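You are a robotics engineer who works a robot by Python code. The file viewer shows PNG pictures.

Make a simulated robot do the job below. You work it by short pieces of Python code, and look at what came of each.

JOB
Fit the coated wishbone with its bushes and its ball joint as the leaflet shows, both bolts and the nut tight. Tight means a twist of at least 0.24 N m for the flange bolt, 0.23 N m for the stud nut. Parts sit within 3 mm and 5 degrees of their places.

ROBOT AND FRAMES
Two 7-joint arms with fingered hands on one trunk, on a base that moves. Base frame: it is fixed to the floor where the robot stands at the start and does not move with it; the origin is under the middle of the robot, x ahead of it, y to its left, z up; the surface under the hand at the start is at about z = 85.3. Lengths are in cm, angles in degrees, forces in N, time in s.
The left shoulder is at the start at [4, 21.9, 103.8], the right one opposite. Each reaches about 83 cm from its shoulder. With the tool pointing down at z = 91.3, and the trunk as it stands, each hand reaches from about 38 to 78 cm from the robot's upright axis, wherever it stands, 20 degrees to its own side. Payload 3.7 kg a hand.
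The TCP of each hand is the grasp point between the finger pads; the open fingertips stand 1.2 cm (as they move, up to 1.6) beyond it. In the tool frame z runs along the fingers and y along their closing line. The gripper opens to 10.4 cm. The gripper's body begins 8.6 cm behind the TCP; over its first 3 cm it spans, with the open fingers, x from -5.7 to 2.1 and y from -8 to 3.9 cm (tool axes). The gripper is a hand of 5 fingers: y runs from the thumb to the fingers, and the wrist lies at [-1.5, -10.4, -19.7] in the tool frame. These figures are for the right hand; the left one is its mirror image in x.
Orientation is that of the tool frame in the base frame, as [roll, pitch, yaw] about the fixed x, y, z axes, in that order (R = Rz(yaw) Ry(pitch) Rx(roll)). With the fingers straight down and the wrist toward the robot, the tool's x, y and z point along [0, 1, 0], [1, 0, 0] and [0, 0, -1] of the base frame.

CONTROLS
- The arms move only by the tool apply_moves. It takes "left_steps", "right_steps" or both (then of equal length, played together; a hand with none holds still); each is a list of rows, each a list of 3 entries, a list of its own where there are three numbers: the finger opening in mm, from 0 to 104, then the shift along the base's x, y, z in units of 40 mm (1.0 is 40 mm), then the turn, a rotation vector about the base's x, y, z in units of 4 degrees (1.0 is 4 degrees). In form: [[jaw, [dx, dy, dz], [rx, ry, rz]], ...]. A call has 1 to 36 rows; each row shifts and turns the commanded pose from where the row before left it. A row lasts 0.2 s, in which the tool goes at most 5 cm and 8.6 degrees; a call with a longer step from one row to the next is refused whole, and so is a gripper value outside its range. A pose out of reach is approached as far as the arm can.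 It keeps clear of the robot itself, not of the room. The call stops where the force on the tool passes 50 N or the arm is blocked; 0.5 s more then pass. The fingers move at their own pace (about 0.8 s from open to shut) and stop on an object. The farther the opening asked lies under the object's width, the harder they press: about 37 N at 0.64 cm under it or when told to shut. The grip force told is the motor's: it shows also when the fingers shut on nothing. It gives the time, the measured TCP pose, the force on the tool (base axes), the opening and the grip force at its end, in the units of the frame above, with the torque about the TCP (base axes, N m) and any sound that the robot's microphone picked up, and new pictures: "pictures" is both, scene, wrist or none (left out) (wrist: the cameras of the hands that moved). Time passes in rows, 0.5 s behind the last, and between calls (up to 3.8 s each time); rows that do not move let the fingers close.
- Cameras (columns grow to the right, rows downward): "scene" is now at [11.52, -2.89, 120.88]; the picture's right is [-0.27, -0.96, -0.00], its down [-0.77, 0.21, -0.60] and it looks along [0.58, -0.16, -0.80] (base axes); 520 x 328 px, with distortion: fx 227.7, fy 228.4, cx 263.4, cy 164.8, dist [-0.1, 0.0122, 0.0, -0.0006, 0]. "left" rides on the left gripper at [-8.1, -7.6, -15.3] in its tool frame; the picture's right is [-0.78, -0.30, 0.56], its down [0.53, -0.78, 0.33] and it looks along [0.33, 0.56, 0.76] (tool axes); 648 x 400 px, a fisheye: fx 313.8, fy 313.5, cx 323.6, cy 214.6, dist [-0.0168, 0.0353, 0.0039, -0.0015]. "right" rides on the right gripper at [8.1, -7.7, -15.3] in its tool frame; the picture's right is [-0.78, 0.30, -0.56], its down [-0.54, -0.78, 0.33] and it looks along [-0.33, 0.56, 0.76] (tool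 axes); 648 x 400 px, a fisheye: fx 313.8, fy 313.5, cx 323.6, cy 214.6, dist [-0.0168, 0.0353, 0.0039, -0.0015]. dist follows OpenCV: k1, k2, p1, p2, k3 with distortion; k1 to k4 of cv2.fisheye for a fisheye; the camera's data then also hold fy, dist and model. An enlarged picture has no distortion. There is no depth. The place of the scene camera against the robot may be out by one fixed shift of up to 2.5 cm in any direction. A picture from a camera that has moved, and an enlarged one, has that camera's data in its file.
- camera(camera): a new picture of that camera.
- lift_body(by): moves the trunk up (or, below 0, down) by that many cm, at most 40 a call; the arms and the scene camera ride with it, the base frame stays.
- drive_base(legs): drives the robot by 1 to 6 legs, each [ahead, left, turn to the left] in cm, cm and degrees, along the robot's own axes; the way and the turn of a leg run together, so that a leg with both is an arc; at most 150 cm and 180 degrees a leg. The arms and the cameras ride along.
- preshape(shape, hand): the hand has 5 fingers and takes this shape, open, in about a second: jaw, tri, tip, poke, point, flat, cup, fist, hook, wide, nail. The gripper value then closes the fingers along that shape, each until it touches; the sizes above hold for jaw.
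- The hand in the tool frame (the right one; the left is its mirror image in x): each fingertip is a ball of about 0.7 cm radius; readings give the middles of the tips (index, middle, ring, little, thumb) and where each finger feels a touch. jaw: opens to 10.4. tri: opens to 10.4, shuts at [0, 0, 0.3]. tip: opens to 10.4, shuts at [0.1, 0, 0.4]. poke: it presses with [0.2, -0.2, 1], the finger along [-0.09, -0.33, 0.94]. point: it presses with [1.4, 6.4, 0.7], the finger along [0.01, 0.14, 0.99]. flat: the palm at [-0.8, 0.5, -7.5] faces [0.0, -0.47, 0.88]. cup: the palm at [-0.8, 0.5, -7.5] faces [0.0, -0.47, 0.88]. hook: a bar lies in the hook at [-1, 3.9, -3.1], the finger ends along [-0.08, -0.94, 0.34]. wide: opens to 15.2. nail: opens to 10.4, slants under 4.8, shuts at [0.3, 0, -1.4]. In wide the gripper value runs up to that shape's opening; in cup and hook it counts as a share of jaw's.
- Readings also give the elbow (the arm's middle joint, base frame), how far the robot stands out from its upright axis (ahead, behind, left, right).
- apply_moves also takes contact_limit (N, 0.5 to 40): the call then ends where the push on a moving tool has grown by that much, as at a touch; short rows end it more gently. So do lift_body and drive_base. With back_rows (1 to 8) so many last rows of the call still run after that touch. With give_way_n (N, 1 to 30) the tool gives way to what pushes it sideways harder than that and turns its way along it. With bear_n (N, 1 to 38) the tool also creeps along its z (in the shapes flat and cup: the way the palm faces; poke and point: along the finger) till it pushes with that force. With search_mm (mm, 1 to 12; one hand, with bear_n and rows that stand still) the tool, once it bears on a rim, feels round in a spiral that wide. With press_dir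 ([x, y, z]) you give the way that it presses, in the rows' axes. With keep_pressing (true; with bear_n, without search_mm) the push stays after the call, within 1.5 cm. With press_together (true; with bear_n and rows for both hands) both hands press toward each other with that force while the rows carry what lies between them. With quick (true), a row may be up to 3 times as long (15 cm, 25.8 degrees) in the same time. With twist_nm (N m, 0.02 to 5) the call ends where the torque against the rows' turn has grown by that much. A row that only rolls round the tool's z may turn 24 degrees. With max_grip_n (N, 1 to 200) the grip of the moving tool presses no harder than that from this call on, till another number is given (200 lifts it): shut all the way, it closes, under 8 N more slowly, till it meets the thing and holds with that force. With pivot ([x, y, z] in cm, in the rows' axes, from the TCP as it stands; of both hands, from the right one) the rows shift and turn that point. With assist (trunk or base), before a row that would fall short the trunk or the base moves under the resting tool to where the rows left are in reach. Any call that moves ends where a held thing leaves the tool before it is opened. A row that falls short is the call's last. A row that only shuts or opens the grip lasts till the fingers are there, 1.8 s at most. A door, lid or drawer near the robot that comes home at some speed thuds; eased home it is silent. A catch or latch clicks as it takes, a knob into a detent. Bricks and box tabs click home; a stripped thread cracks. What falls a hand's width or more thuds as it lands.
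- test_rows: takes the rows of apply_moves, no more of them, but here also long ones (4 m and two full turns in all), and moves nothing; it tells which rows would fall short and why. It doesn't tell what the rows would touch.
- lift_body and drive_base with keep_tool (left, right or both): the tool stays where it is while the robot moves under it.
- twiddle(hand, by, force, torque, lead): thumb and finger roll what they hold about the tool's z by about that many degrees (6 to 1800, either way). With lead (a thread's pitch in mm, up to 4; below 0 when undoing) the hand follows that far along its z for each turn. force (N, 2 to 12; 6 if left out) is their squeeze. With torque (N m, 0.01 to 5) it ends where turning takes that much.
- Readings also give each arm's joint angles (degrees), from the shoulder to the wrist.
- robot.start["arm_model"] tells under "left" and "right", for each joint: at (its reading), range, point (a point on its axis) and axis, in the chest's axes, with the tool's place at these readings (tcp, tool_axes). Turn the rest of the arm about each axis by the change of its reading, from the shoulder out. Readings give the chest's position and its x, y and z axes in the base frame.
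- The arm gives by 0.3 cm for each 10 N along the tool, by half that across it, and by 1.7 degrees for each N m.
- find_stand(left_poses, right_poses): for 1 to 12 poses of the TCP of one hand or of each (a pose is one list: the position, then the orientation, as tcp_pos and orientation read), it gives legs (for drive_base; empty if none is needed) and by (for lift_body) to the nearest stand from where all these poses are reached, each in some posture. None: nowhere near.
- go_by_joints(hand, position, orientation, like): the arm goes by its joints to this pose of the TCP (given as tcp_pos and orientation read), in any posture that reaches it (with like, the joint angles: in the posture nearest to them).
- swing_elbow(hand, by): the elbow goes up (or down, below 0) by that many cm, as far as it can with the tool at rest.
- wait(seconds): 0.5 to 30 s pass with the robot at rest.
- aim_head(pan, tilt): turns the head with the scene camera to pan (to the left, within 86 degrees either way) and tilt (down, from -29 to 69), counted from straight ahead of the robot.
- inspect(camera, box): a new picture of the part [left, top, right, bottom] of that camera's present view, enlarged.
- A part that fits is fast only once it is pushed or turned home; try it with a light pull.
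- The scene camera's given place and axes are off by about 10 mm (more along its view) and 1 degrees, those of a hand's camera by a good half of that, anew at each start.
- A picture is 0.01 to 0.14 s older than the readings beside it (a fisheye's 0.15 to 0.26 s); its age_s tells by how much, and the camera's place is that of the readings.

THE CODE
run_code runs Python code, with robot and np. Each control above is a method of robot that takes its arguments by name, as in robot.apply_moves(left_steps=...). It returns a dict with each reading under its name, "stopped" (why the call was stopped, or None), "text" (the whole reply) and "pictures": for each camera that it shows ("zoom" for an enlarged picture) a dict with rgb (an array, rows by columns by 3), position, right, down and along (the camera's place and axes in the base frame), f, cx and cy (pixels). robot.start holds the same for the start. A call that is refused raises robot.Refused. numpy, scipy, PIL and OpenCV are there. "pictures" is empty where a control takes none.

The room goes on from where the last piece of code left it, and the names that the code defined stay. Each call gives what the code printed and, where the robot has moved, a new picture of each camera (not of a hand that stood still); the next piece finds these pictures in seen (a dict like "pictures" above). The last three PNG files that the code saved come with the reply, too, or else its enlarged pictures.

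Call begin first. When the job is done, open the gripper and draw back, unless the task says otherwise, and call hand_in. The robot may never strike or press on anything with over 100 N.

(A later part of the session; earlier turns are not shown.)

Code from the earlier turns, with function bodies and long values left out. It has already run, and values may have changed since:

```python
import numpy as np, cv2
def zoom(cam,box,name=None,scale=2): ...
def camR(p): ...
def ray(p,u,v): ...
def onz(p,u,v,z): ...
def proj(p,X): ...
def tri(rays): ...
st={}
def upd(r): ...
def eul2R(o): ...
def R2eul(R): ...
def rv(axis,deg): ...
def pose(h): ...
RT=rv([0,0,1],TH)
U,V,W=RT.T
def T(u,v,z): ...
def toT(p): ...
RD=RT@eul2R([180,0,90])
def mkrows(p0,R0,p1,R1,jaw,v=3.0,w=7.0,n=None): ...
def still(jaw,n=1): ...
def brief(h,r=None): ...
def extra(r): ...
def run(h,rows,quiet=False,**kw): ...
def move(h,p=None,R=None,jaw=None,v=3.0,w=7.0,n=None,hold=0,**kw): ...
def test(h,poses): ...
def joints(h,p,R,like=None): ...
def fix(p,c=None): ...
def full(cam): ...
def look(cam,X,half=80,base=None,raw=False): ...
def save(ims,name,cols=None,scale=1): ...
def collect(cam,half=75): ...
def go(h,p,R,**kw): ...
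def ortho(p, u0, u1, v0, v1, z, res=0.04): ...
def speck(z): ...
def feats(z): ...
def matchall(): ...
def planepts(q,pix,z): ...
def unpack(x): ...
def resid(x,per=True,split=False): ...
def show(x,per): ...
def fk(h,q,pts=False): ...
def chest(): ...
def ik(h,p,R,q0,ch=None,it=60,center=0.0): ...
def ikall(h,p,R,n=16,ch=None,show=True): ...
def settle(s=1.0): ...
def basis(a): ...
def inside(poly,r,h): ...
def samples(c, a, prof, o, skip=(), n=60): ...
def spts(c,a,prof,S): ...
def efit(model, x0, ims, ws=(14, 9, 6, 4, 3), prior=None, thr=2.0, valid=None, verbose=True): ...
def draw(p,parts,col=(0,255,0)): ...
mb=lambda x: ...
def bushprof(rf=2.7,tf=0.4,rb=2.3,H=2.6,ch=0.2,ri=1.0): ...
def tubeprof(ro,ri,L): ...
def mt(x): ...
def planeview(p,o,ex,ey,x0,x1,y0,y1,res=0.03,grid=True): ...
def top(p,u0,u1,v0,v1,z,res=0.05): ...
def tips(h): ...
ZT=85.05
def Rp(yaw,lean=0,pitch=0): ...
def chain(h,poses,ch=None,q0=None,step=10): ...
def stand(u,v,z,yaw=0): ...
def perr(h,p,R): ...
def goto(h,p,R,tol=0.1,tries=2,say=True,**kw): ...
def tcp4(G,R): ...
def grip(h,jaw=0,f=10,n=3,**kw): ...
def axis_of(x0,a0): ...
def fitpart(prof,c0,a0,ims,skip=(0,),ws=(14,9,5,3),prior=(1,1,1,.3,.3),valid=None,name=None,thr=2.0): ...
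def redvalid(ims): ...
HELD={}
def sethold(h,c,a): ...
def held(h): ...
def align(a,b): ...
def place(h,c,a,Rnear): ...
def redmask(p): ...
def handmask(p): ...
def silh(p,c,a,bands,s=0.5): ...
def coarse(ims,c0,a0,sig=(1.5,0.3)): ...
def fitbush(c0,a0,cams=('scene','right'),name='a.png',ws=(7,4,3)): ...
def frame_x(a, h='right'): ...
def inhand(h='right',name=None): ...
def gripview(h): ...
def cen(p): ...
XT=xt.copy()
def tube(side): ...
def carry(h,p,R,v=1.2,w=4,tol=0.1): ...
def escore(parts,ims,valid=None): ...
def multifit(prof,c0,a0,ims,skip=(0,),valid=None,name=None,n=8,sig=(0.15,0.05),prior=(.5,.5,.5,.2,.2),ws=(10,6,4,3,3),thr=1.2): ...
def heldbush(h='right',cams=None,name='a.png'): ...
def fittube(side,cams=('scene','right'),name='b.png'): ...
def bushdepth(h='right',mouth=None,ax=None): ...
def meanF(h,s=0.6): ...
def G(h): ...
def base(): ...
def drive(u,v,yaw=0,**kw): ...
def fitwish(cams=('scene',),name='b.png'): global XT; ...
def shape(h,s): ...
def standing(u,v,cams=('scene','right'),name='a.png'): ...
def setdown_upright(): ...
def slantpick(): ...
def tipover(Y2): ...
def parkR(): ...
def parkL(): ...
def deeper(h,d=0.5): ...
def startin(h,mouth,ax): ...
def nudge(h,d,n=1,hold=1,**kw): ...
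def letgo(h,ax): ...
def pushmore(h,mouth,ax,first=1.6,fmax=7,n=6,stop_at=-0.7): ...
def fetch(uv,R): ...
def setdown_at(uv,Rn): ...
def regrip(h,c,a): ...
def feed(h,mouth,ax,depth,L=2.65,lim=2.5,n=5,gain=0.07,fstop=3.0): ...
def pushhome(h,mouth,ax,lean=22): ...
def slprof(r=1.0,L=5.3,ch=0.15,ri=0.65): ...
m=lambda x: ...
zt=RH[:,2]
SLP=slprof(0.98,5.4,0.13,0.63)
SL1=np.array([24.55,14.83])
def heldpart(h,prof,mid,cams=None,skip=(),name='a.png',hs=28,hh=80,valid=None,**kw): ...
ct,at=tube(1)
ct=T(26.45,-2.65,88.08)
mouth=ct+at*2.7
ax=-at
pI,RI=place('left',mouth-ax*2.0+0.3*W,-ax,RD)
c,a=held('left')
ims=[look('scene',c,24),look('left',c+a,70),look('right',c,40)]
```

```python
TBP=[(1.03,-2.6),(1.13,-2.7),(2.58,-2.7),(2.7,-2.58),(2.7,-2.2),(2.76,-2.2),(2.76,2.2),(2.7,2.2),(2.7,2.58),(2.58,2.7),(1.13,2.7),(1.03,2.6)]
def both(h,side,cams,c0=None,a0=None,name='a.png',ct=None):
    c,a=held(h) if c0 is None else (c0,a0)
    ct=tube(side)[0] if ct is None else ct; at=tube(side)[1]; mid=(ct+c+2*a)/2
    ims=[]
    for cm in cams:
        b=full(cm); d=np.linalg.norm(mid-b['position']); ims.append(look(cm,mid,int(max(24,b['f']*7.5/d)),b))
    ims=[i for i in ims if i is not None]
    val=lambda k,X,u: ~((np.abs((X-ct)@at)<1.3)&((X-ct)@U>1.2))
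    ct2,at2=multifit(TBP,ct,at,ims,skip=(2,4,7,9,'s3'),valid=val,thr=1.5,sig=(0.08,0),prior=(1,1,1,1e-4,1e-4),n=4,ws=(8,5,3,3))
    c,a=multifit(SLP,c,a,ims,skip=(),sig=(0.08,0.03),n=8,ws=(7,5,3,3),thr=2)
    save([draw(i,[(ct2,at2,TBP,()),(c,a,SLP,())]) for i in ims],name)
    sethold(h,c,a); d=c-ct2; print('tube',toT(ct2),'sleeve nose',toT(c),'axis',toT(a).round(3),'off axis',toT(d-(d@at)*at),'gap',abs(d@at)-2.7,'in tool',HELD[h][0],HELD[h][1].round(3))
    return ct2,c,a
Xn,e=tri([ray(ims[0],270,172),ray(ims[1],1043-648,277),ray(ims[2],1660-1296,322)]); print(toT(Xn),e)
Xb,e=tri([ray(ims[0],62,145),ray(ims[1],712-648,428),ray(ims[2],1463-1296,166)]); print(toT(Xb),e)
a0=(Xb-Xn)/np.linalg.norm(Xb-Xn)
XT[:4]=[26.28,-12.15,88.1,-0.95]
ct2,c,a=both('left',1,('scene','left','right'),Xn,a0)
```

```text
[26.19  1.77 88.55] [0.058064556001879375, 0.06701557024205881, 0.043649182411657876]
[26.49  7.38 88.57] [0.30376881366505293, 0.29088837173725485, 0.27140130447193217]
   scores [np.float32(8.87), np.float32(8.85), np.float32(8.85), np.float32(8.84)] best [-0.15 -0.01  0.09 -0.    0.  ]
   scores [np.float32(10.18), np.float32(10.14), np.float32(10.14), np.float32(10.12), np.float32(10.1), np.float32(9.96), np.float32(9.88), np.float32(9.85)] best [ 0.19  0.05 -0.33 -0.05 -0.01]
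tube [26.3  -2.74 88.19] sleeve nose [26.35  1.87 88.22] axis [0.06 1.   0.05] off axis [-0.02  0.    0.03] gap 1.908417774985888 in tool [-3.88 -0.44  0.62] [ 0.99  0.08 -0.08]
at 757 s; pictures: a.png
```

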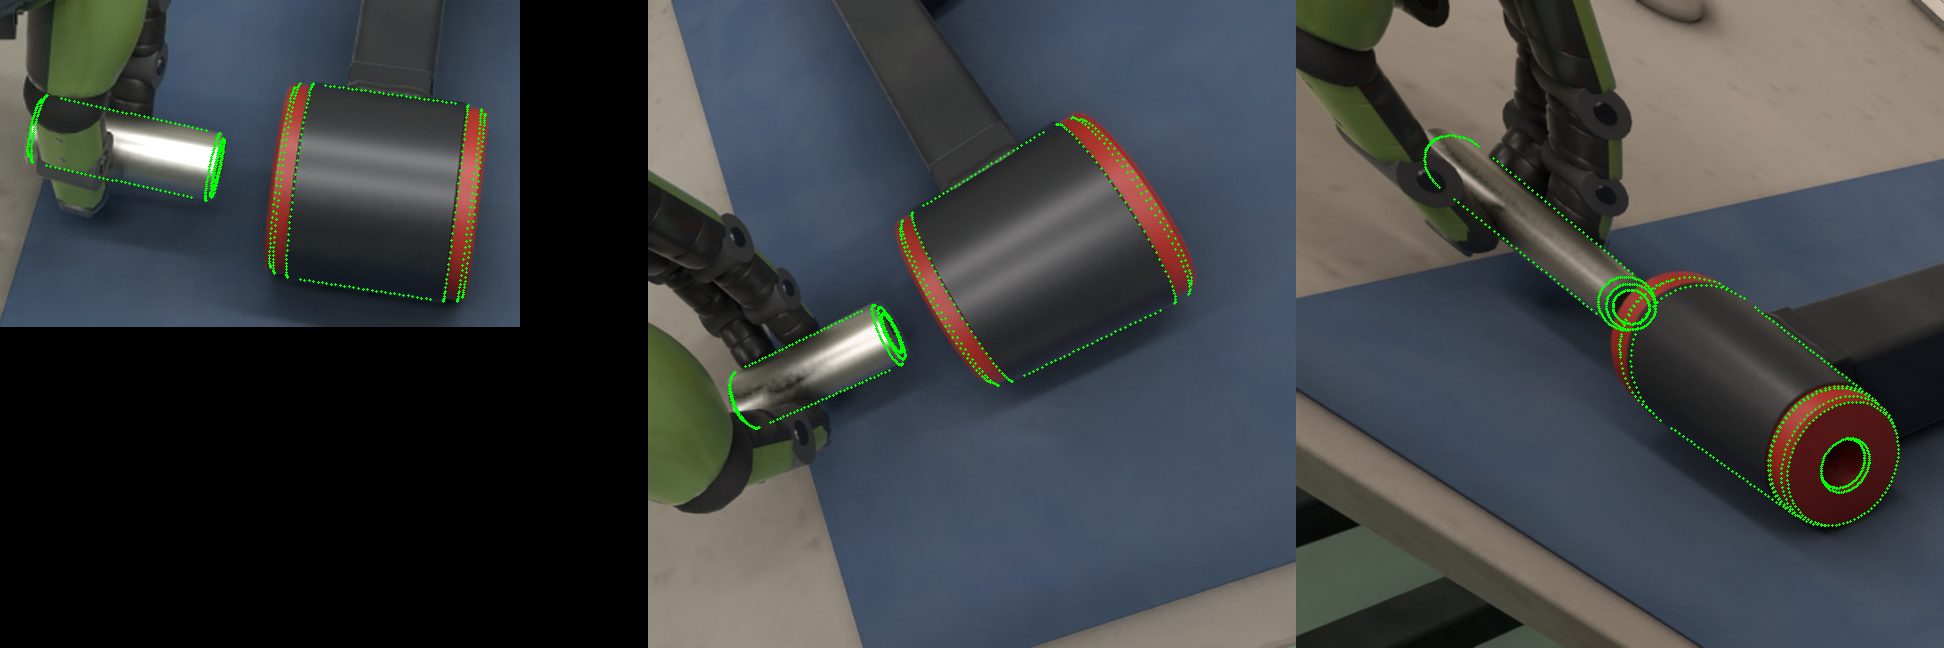

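```python
print(toT(pose('right')[0]),st['right_joint angles'])
seq=[(T(10,-35,105),Rp(45,-30)),(T(8,-20,100),Rp(80,-70)),(T(9,-12,97.6),Rp(90,-90))]
test('right',seq); chain('right',seq)
for p,R in seq: goto('right',p,R,tries=0,jaw=40)
settle(1)
ct2,c,a=both('left',1,('scene','left','right'))
```

```text
[  5.73 -38.95 108.12] [103.9, 90.9, -75.4, 136.8, 83.8, -83.9, 46.4]
right hand would fall short: row 2, 3 (row 2: joint 4 at its end (1 is at the shoulder); short by 14.9 cm and 49.0 degrees; another posture of the arm reaches the last pose; with assist the robot looks for a place from which the rows are in reach)
right fingertips at the last pose, as now bent (base frame): [[6.6, -10.4, 97.6], [0.4, -13.1, 98.5], [-0.5, -13.1, 100.1], [-1.2, -13.1, 101.2], [4.1, -18.1, 97.6]]
   [ 92.  85. -76. 141.  68. -68.   7.] err 0.0 margin 3 (3) elbow [-20. -60. 118.] wrist [ -3. -36. 123.]
   [ 57.  70. -90. 144. -15. -61.   4.] err 14.0 margin 0 (0) elbow [-15. -57. 110.] wrist [ -6. -30. 105.]
   [ 40.  51. -91. 142. -50. -54.  -0.] err 8.2 margin 2 (0) elbow [-11. -52. 100.] wrist [-11. -22.  99.]
right at [ 10.   -35.01 104.93] err 0.07 cm 0.2 deg [ 94.  85. -80. 142.  67. -67.   8.] F [ 0.35 -0.1   0.3 ] 
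right at [ 10.07 -34.01 104.77] err 14.95 cm 49.5 deg [ 93.  85. -81. 144.  63. -66.   8.] F [-0.31 -1.04  0.  ] 
   > left_touch: [[-0.85, 0.74, 0.49], [0.9, 0.9, 0.33], -, -, [-0.14, -1.25, 0.37]]
   > right hand out of reach, approached as far as the arm can: row 1 (row 1: joint 4 at its end (1 is at the shoulder); short by 1.0 cm and 3.0 degrees)
   > right joints allow a turn about the tool's z of: [0.0, -220.0]
Traceback (most recent call last):
  File "code84", line 5, in <module>
    for p,R in seq: goto('right',p,R,tries=0,jaw=40)
                    ~~~~^^^^^^^^^^^^^^^^^^^^^^^^^^^^
  File "code33", line 14, in goto
    if r['stopped'] or e>1.0 or a>4: extra(r); raise RuntimeError('move did not arrive')
                                               ^^^^^^^^^^^^^^^^^^^^^^^^^^^^^^^^^^^^^^^^^
RuntimeError: move did not arrive
at 761 s; pictures: scene, right
```

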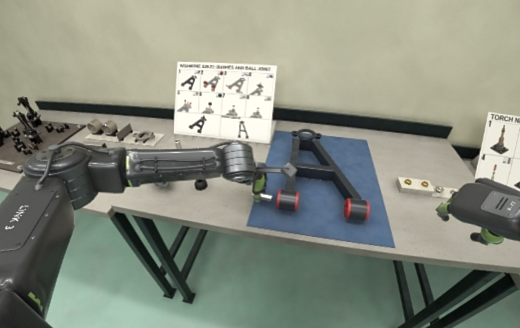

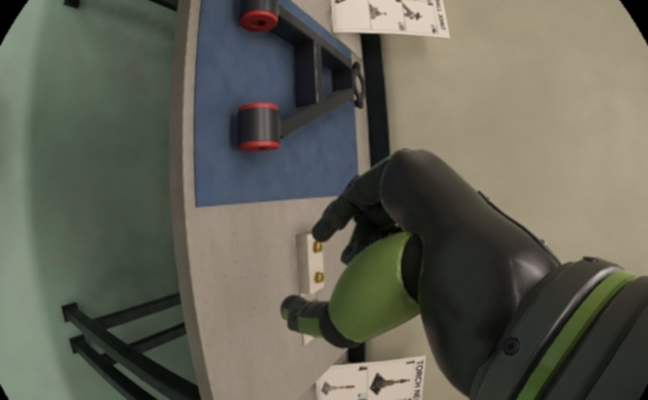

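```python
def reach(h,seq):
    r=test(h,seq); return 'every row is in reach' in r['text']
seq=[(T(19,-30,104),Rp(45,-30)),(T(20,-20,101),Rp(60,-65)),(T(18,-16,97.8),Rp(62,-90))]
chain('right',seq)
if reach('right',seq):
    for p,R in seq: goto('right',p,R,tries=0,jaw=40)
    settle(1)
    ct2,c,a=both('left',1,('scene','left','right'))
```

```text
[ 90.  65. -81. 126.  59. -68.  12.] err 0.0 margin 18 (8) elbow [-10. -56. 118.] wrist [  6. -31. 122.]
   [ 76.  46. -91. 135.   5. -80.  13.] err 0.0 margin 9 (9) elbow [ -3. -50. 112.] wrist [ -0. -20. 111.]
   [ 56.  36. -97. 128. -39. -86.   3.] err 0.0 margin 16 (10) elbow [ -3. -45. 102.] wrist [ -4. -16.  99.]
every row is in reach
right fingertips at the last pose, as now bent (base frame): [[14.6, -18.9, 97.8], [8.9, -17.4, 98.7], [8.0, -17.2, 100.3], [7.5, -16.8, 101.4], [10.6, -22.8, 97.8]]
right at [ 18.85 -30.21 104.19] err 0.32 cm 0.2 deg [ 91.  65. -82. 127.  58. -68.  12.] F [-0.53  0.36  0.  ] 
right at [ 20.05 -19.75 100.81] err 0.32 cm 0.2 deg [ 84.  45. -99. 135.   7. -80.  19.] F [-0.09  0.29  0.1 ] 
right at [ 17.97 -16.07  97.89] err 0.12 cm 0.1 deg [  74.   32. -115.  129.  -32.  -96.   16.] F [-0.05 -0.54 -0.3 ] 
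   scores [np.float32(6.95), np.float32(6.93), np.float32(6.4), np.float32(5.84)] best [-0.05 -0.01 -0.12  0.    0.  ]
   scores [np.float32(10.49), np.float32(10.43), np.float32(10.33), np.float32(10.21), np.float32(9.88), np.float32(9.82), np.float32(9.67), np.float32(8.65)] best [ 0.12  0.09 -0.19 -0.    0.01]
tube [26.39 -2.7  87.98] sleeve nose [26.42  2.05 88.07] axis [0.05 1.   0.05] off axis [-0.05  0.    0.09] gap 2.046460151987655 in tool [-3.75 -0.35  0.81] [ 0.99  0.06 -0.09]
at 767 s; pictures: scene, right, a.png
```

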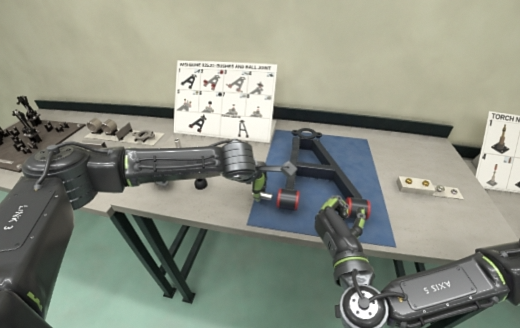

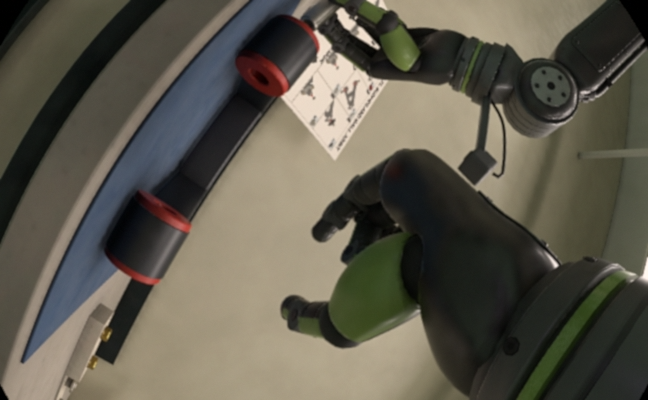

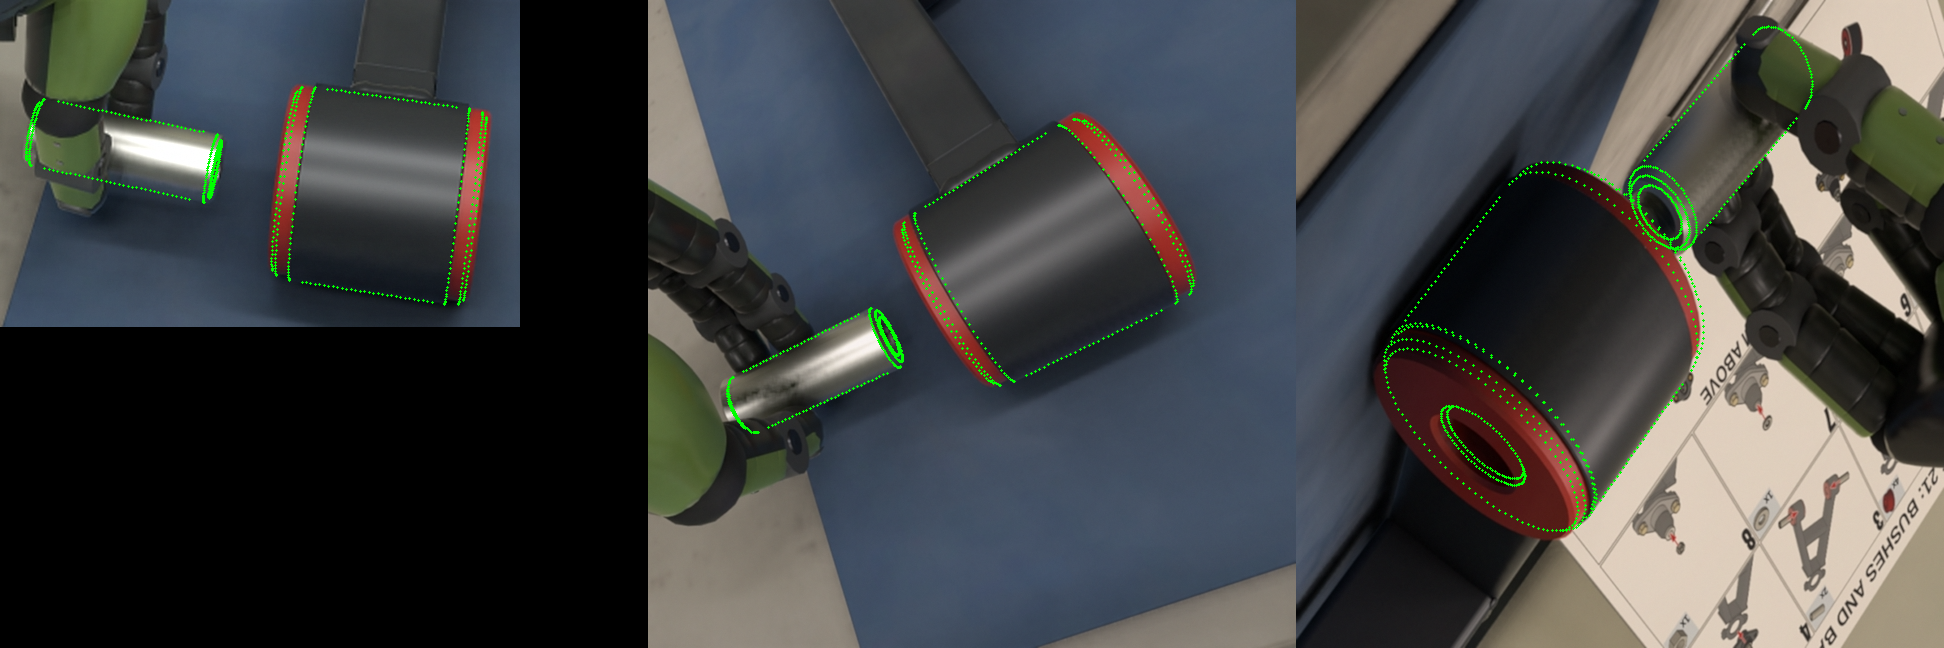

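```python
def tbprof(f=2.8,rh=1.03,rf=2.7): return [(rh,-f+.15),(rh+.15,-f),(rf-.1,-f),(rf,-f+.1),(rf,-2.2),(2.76,-2.2),(2.76,2.2),(rf,2.2),(rf,f-.1),(rf-.1,f),(rh+.15,f),(rh,f-.15)]
b=[look('scene',ct2,24),look('left',ct2,80),look('right',ct2,50)]
val=lambda k,X,u: ~((np.abs((X-ct2)@at)<1.3)&((X-ct2)@U>1.2))
x=efit(lambda x:[(ct2+x[:3],at,tbprof(*x[3:]),(4,7,'s3'))],[0,0,0,2.8,1.03,2.7],b,ws=(8,5,3,3),valid=val)
save([draw(i,[(ct2+x[:3],at,tbprof(*x[3:]),())]) for i in b],'b.png')
TBP=tbprof(2.8,1.03,2.7); SLP=slprof(0.98,5.6,0.13,0.63)
mouth=ct2+at*2.8
pI,RI=place('left',mouth-ax*1.6,-ax,pose('left')[1]); carry('left',pI,RI,v=0.5,w=2,tol=0.08); settle(0.8)
ct2,c,a=both('left',1,('scene','left','right'),ct=ct2)
```

```text
fit [-0.001, 0.012, -0.007, 2.831, 1.063, 2.635] n 438 med px 0.50
left at [26.62  5.53 88.55] err 0.09 cm 0.4 deg [ 81.  37. -94.  98.  46. -65.  78.] F [-0.15  0.48 -0.2 ] 
   scores [np.float32(8.12), np.float32(8.04), np.float32(7.92), np.float32(7.89)] best [-0.02 -0.02 -0.14 -0.   -0.  ]
   scores [np.float32(10.54), np.float32(10.53), np.float32(10.5), np.float32(10.44), np.float32(10.26), np.float32(10.2), np.float32(10.17), np.float32(9.9)] best [ 0.11 -0.03 -0.04  0.03  0.07]
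tube [26.38 -2.73 87.84] sleeve nose [26.59  1.71 88.02] axis [-0.06  1.   -0.03] off axis [ 0.14 -0.    0.18] gap 1.7356261025506026 in tool [-3.76 -0.23  0.85] [ 1.   -0.01 -0.06]
at 771 s; pictures: scene, left, b.png, a.png
```

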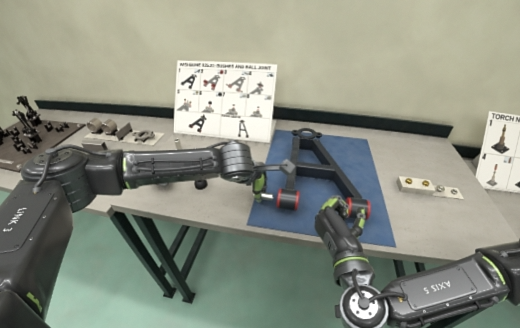

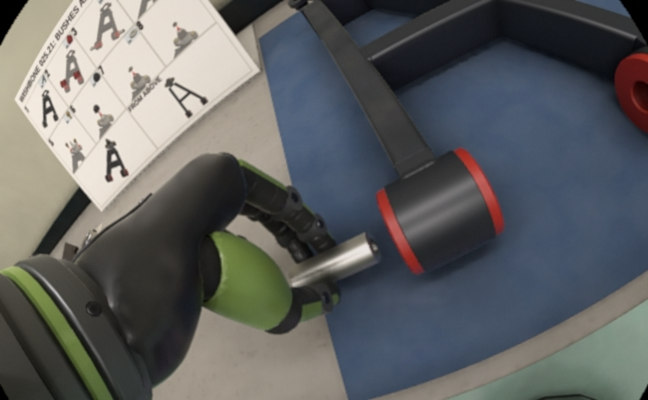

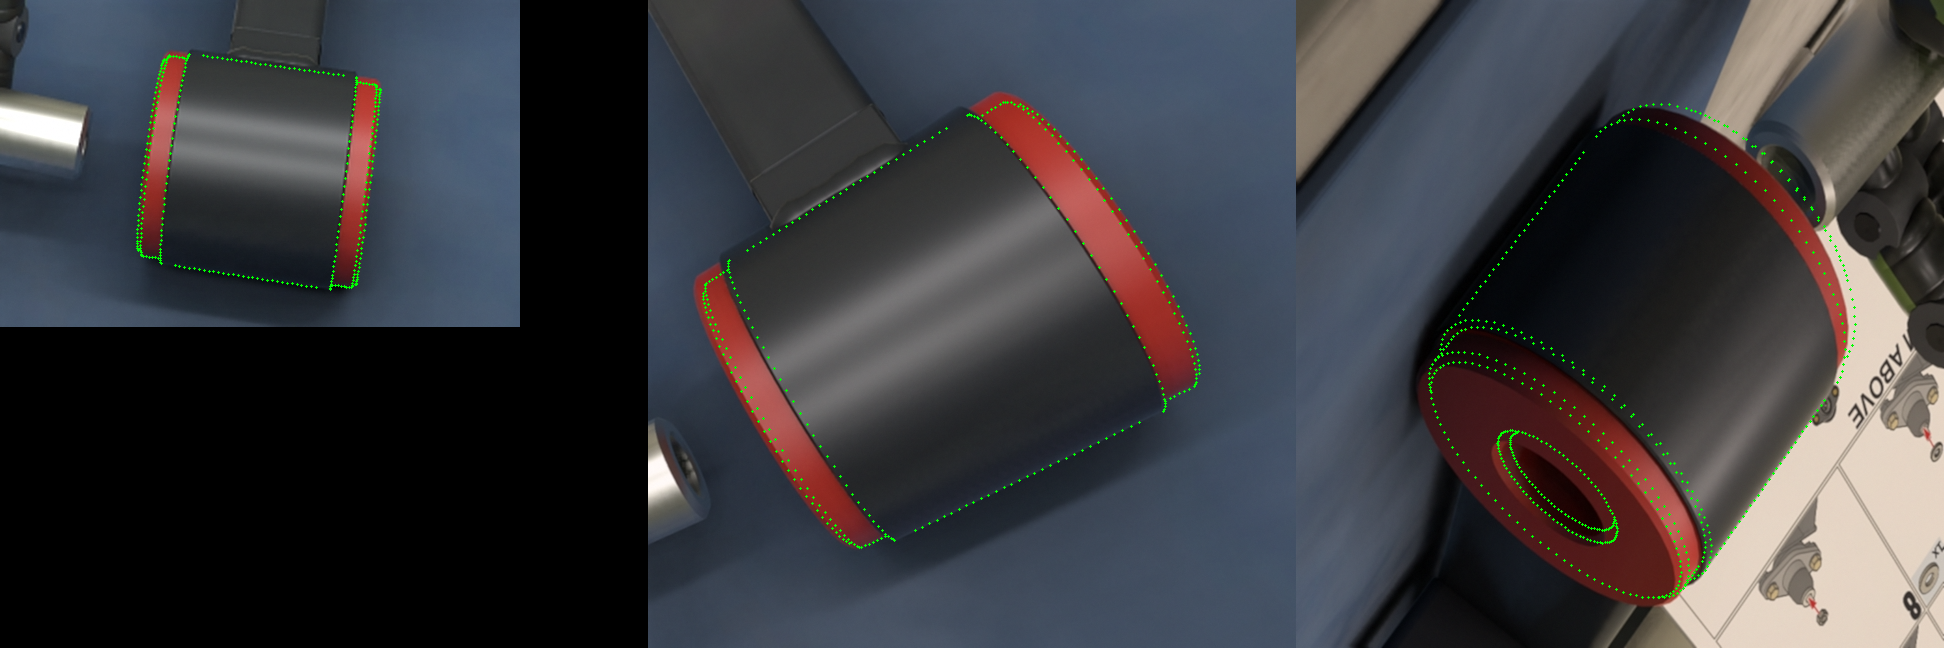

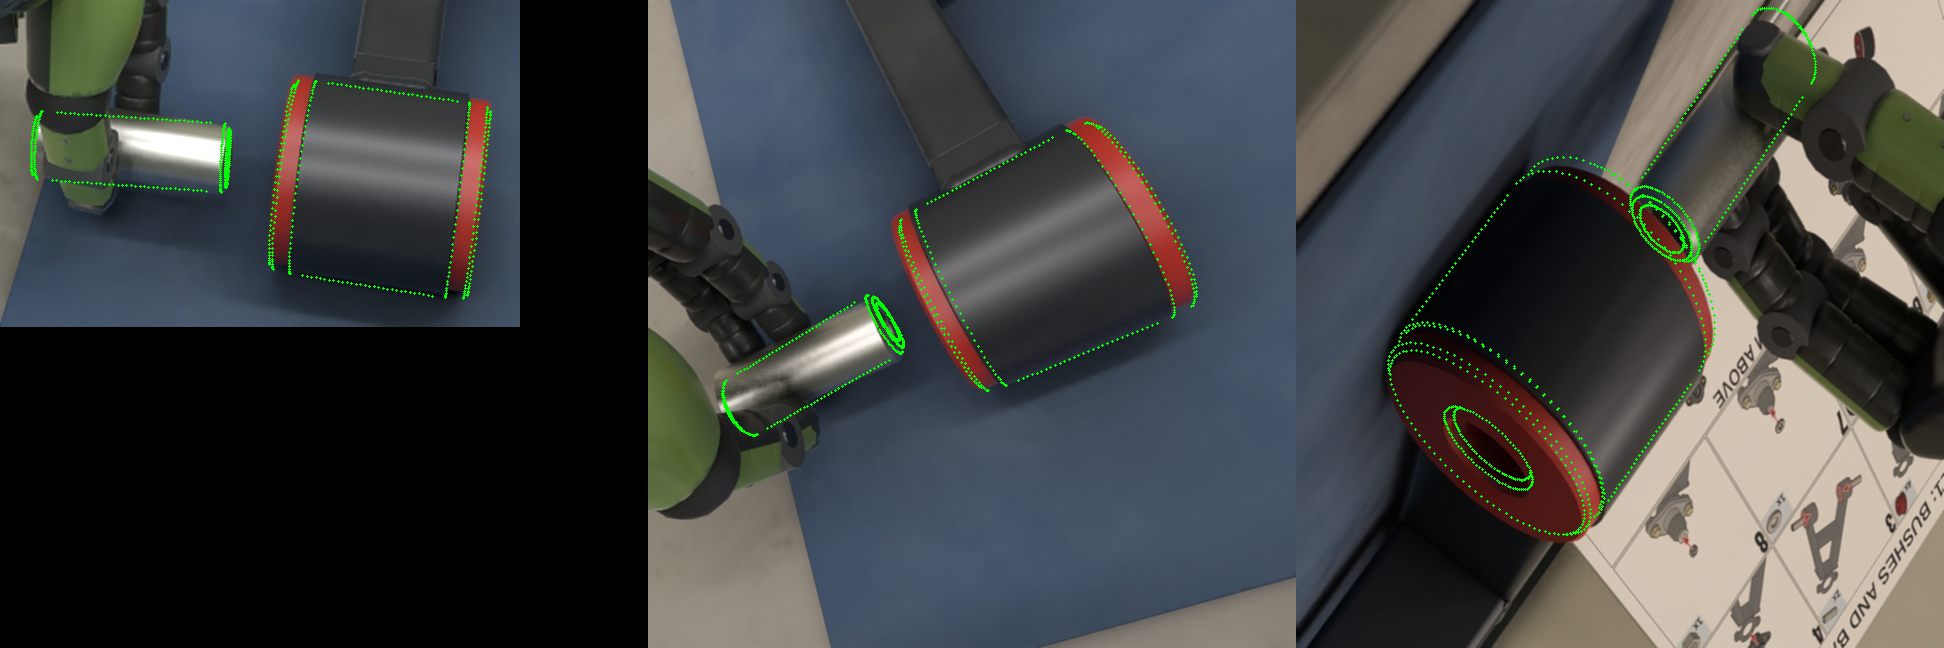

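```python
def anchor(p,parts,valid=None,rng_px=22):
    # shift the picture centre so that the known parts fit
    best=None; pts=[]
    for c,a,prof,skip in parts:
        S=samples(c,a,prof,p['position'],skip); X,tn=spts(c,a,prof,S); u=proj(p,X); t=proj(p,X+0.01*tn)-u; t/=np.linalg.norm(t,axis=1)[:,None]+1e-12
        ok=np.ones(len(u),bool) if valid is None else valid(0,X,u); pts.append(np.c_[u,-t[:,1],t[:,0]][ok])
    pts=np.concatenate(pts); Gm=cv2.GaussianBlur(p['rgb'].astype(np.float32),(0,0),1.2)
    gx=cv2.Sobel(Gm,cv2.CV_32F,1,0)/8; gy=cv2.Sobel(Gm,cv2.CV_32F,0,1)/8; H,Wd=Gm.shape[:2]
    def sc(dx,dy):
        x=np.clip(np.round(pts[:,0]+dx).astype(int),0,Wd-1); y=np.clip(np.round(pts[:,1]+dy).astype(int),0,H-1)
        return np.sqrt(np.minimum(np.linalg.norm(gx[y,x]*pts[:,2:3]+gy[y,x]*pts[:,3:4],axis=1),10)).mean()
    S=[(sc(dx,dy),dx,dy) for dx in range(-rng_px,rng_px+1) for dy in range(-rng_px,rng_px+1)]
    s,dx,dy=max(S); q=dict(p); q['cx']+=dx; q['cy']+=dy; q.pop('G',None); print('   anchor',p['cam'],dx,dy,'cm %.2f'%(np.hypot(dx,dy)/p['f']*np.linalg.norm(parts[0][0]-p['position']))); return q
def upright(p,X,size=8.0,px=560,up=None):
    d=X-p['position']; dist=np.linalg.norm(d); d/=dist; up=W if up is None else up
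    r=np.cross(d,up); r/=np.linalg.norm(r); dn=np.cross(d,r)
    q=dict(position=p['position'],right=r,down=dn,along=d,f=px*dist/size,cx=px/2,cy=px/2,cam=p['cam'])
    yy,xx=np.mgrid[0:px,0:px]; P=p['position']+((xx.reshape(-1,1)-q['cx'])/q['f']*r+(yy.reshape(-1,1)-q['cy'])/q['f']*dn+d)*dist
    xy=proj(p,P).reshape(px,px,2).astype(np.float32); q['rgb']=cv2.remap(p['rgb'],xy[...,0],xy[...,1],cv2.INTER_CUBIC); return q
TBP=tbprof(2.8,1.05,2.68)
ct2=T(26.4,-2.7,88.05)
def views(cams,ct,mid,size=9):
    ims=[]
    for cm in cams:
        b=full(cm); d=np.linalg.norm(mid-b['position']); ims.append(look(cm,mid,int(max(24,b['f']*7.5/d)),b))
    val=lambda k,X,u: ~((np.abs((X-ct)@at)<1.3)&((X-ct)@U>1.2))
    return [anchor(i,[(ct,at,TBP,(4,7,'s3'))],val) for i in ims if i is not None]
ims=views(('scene','left','right'),ct2,ct2+at*4)
ups=[upright(i,ct2+at*5.5,9) for i in ims]
ideal=[(ct2,at,TBP,()),(ct2+at*4.45,at,SLP,())]
save([draw(i,ideal) for i in ups],'a.png'); save(ups,'b.png')
```

```text
anchor scene 0 1 cm 0.03
   anchor left -3 -1 cm 0.09
   anchor right -11 3 cm 0.31
at 771 s; pictures: a.png, b.png
```

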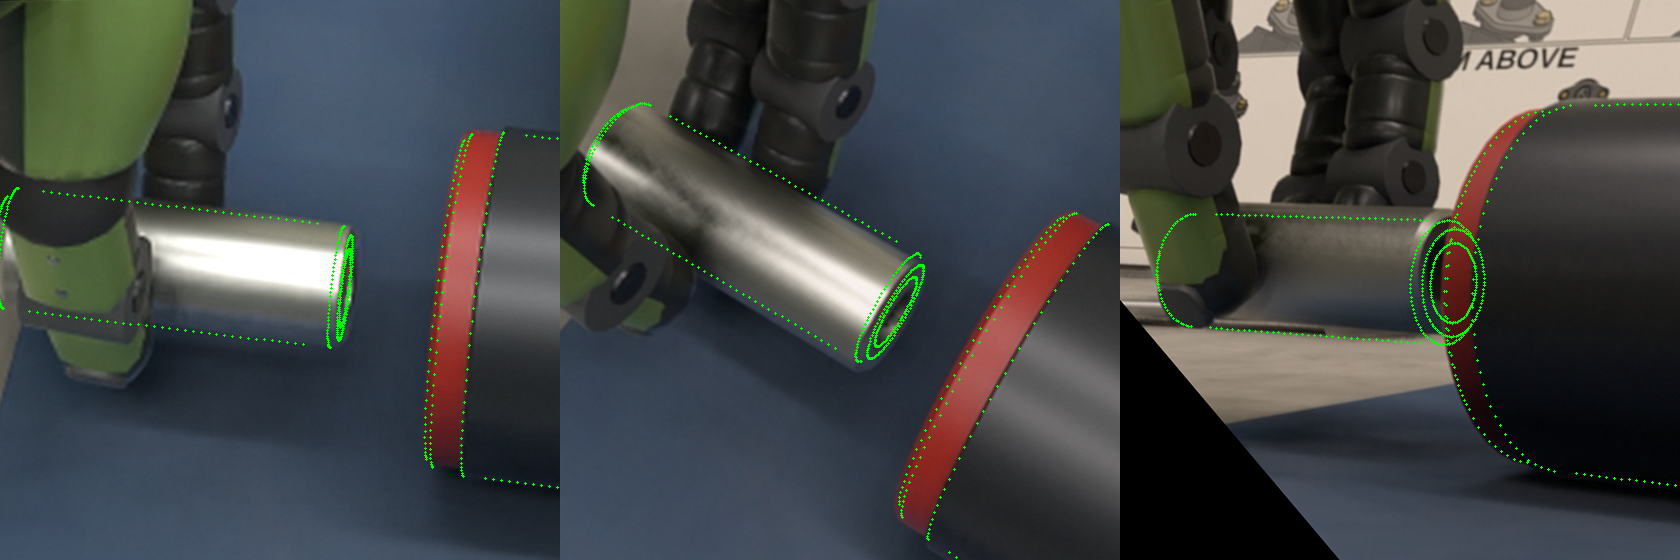

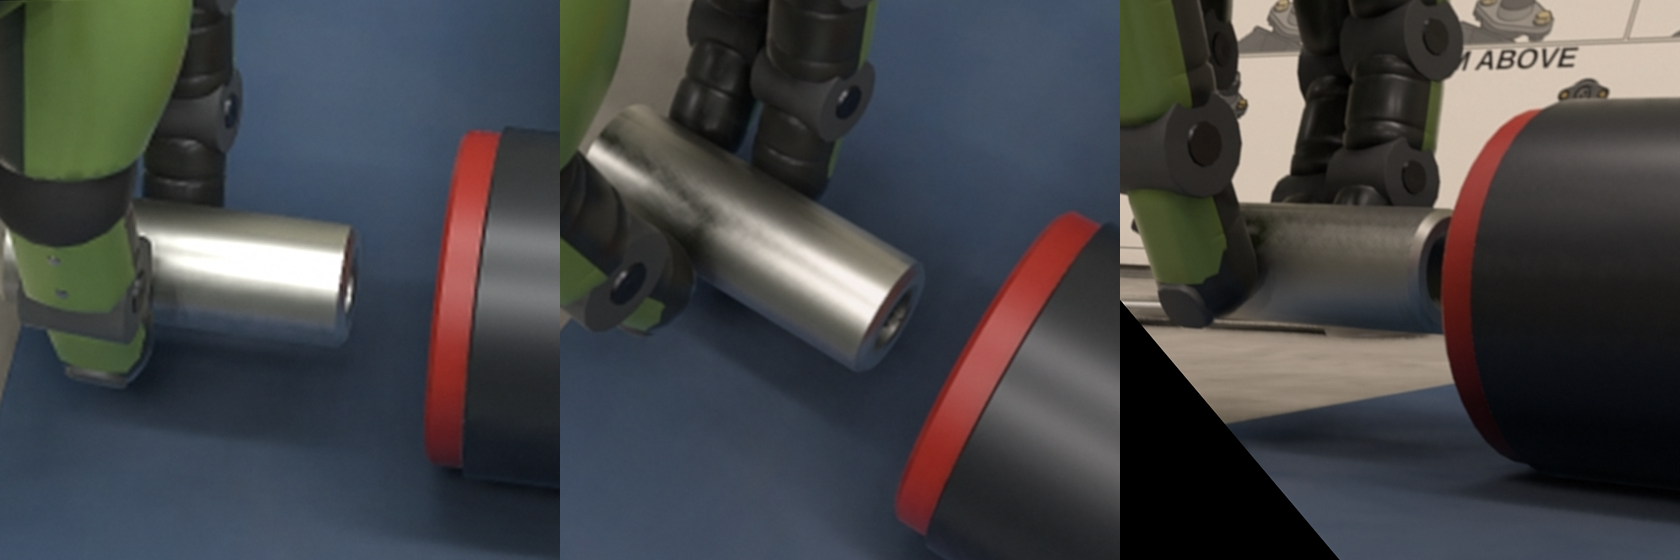

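```python
a=at-0.028*U; a/=np.linalg.norm(a)
sethold('left',ct2+at*4.38-0.15*U+0.16*W,a); print(HELD['left'])
mouth=ct2+at*2.8
pI,RI=place('left',mouth-ax*0.4,-ax,pose('left')[1]); carry('left',pI,RI,v=0.4,w=2,tol=0.07); settle(0.6)
ims=views(('scene','left','right'),ct2,ct2+at*4); c,a=held('left')
save([draw(upright(i,ct2+at*4.5,9),[(ct2,at,TBP,()),(ct2+at*((c-ct2)@at),at,SLP,())]) for i in ims],'b.png')
feed('left',mouth,ax,1.0,L=0,lim=2.0,gain=0.04,n=3)
save([upright(look(cm,mouth,hh),mouth+at,9) for cm,hh in(('scene',28),('left',100),('right',60))],'a.png')
```

```text
(array([-3.78, -0.51,  0.67]), array([ 1.  ,  0.04, -0.09]))
left at [26.9   4.21 88.42] err 0.14 cm 0.5 deg [ 81.  35. -94.  97.  47. -64.  76.] F [ 1.12  0.45 -0.1 ] 
   opening changed 1.26 1.18
   anchor scene 0 1 cm 0.03
   anchor left 4 -4 cm 0.16
   anchor right -11 3 cm 0.31
   depth 0.65 off [ 0.09 -0.    0.12] F [-0.3  -0.03 -0.75] open 1.37  []
   depth 1.11 off [ 0.13 -0.    0.13] F [-0.62  0.32 -0.99] open 1.27  []
at 779 s; pictures: scene, left, b.png, a.png
```

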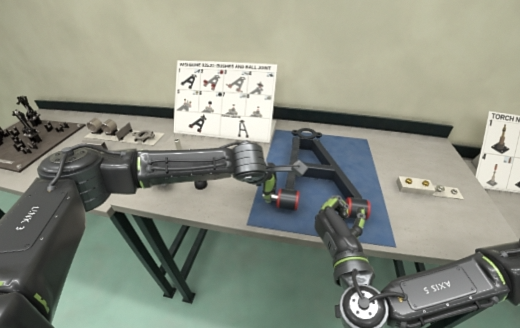

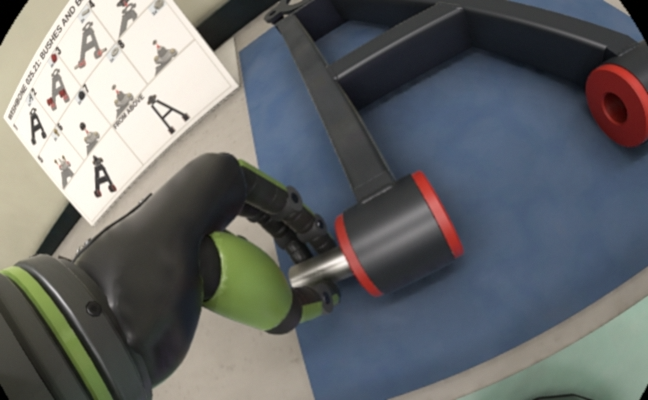

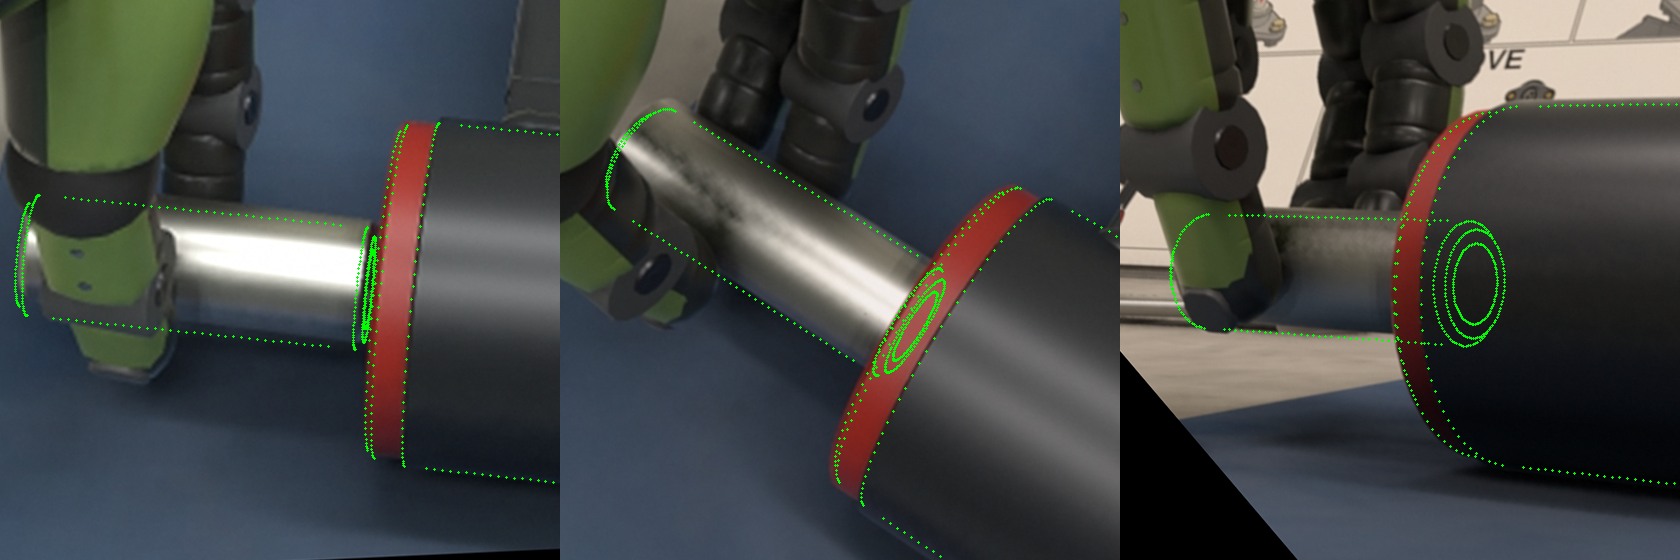

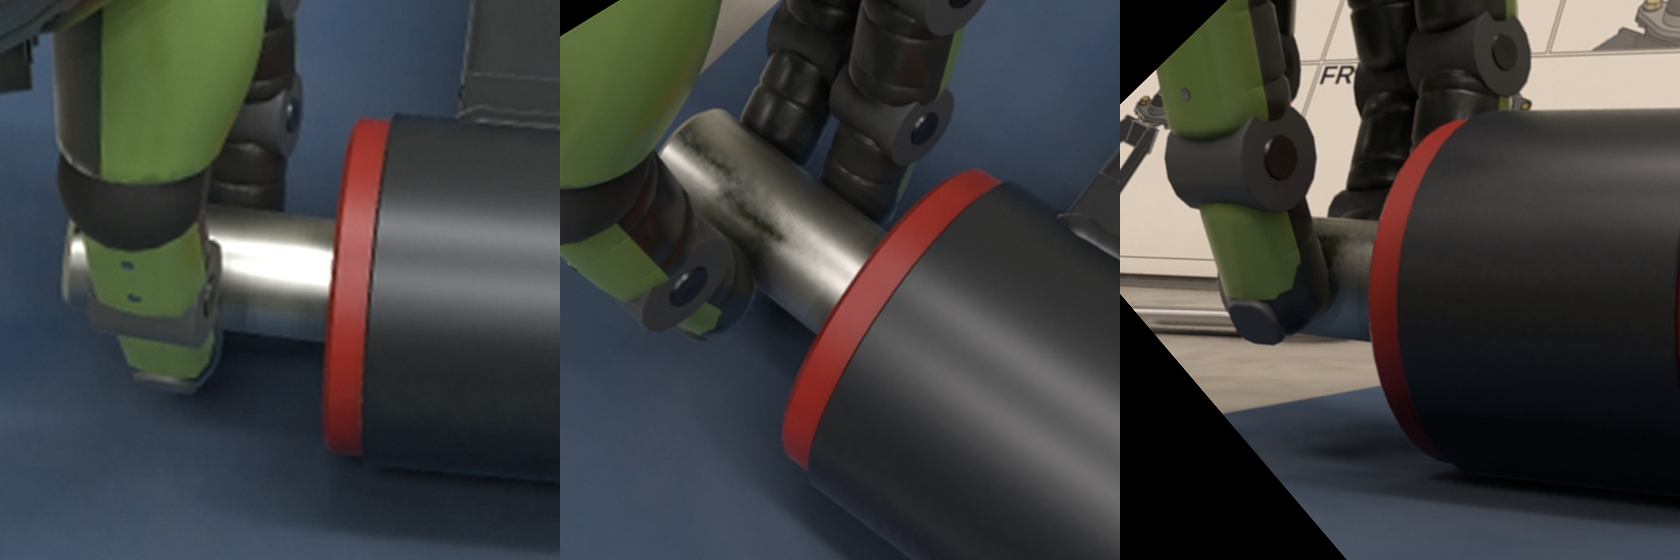

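```python
feed('left',mouth,ax,2.15,L=0,lim=2.0,gain=0.04,n=3)
c,a=held('left'); dep=(c-mouth)@ax; print(dep)
if dep>1.8:
    run('left',still(34,3),quiet=True); settle(0.5)
    nudge('left',-ax*5.2,n=6,hold=1); settle(0.5)
save([upright(look(cm,mouth,hh),mouth+at,11) for cm,hh in(('scene',32),('left',110),('right',70))],'a.png')
```

```text
depth 2.13 off [ 0.   -0.    0.03] F [-0.75  0.63 -0.95] open 1.11 stop []
2.1320883669143535
left t 786.2 T [26.82  6.98 88.46] F [-0.04  0.82  0.8 ] M [0.   0.02 0.  ] open 3.31 grip 0.0 z [-0.01 -0.09 -1.  ] y [ 1.    0.03 -0.01] stop None
   > left joints allow a turn about the tool's z of: [130.0, -130.0]
at 787 s; pictures: scene, left, a.png
```

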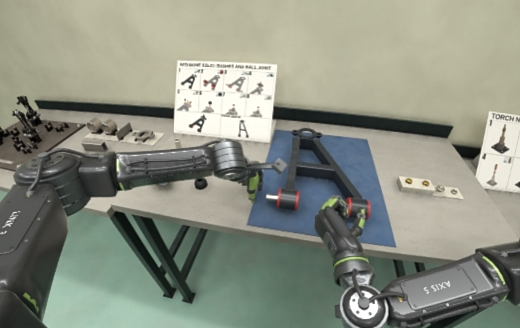

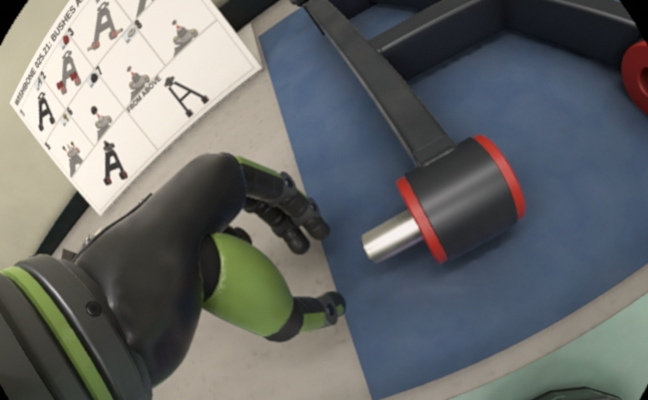

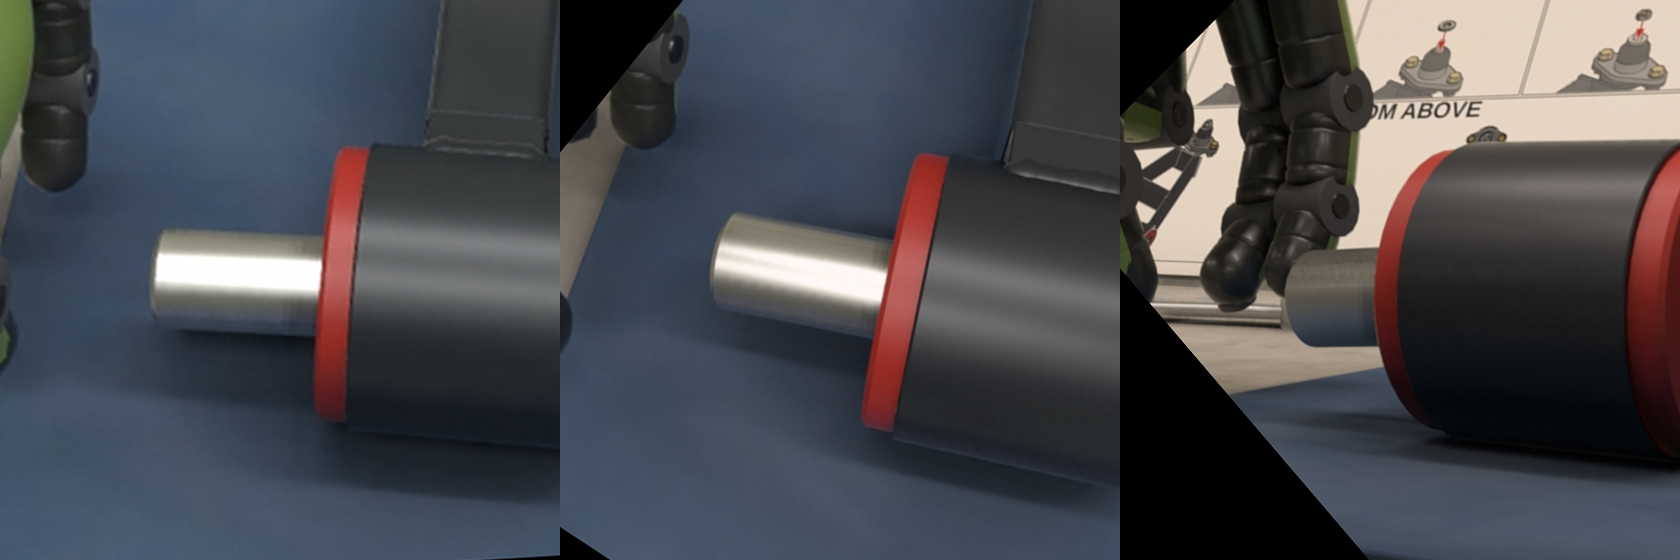

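```python
def pushsleeve(h,mouth,ax,lean=20):
    yw=np.degrees(np.arctan2(-(ax@U),ax@V)) if h=='right' else np.degrees(np.arctan2(ax@U,-(ax@V)))
    Rpu=Rp(yw,lean if h=='right' else -lean)
    goto(h,tcp4(mouth-ax*6+3*W,Rpu),Rpu,v=1.5,tries=0,say=False); shape(h,'tip'); run(h,still(4,2),quiet=True)
    goto(h,tcp4(mouth-ax*5-0.12*W,Rpu),Rpu,v=1,tol=0.08); print(tips(h)[[0,4]]@RT)
    for k in range(14):
        g=(G(h)-mouth)@ax; d=min(1.6,max(0.25,-1.0-g))
        r=nudge(h,ax*d+(0.04*W if d>1 else 0),n=max(3,int(d/0.16)),hold=1,contact_limit=3.5,quiet=True); s=r['stopped']; heard=[l for l in r['text'].split('\n') if 'heard' in l]
        F,r=meanF(h); heard+=[l for l in r['text'].split('\n') if 'heard' in l]; print('G from mouth %.2f'%((G(h)-mouth)@ax),'F',toT(F),s and s[:20],heard)
        if heard or F@ax<-3 or (G(h)-mouth)@ax>-0.4: break
    return Rpu
pushsleeve('left',mouth,ax)
save([upright(look(cm,mouth,hh),mouth-at,11) for cm,hh in(('scene',32),('left',110),('right',70))],'a.png')
```

```text
left at [26.54  5.23 88.12] err 0.14 cm 0.4 deg [ 74.  44. -89.  98.  50. -48.  73.] F [ 0.46  0.56 -0.2 ] 
[[27.44  4.92 87.77]
 [25.5   5.17 87.87]]
G from mouth -3.48 F [-0.07  0.61  0.2 ] None []
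G from mouth -1.72 F [-0.42  0.17  0.15] None []
G from mouth -1.02 F [-0.11  0.09  0.29] None []
G from mouth -0.81 F [0.14 0.35 0.01] None []
G from mouth -0.62 F [0.57 2.15 0.59] None []
G from mouth -0.68 F [0.15 2.81 0.35] stopped in row 4 (le []
G from mouth -0.66 F [ 0.42  4.56 -0.22] None []
at 810 s; pictures: scene, left, a.png
```

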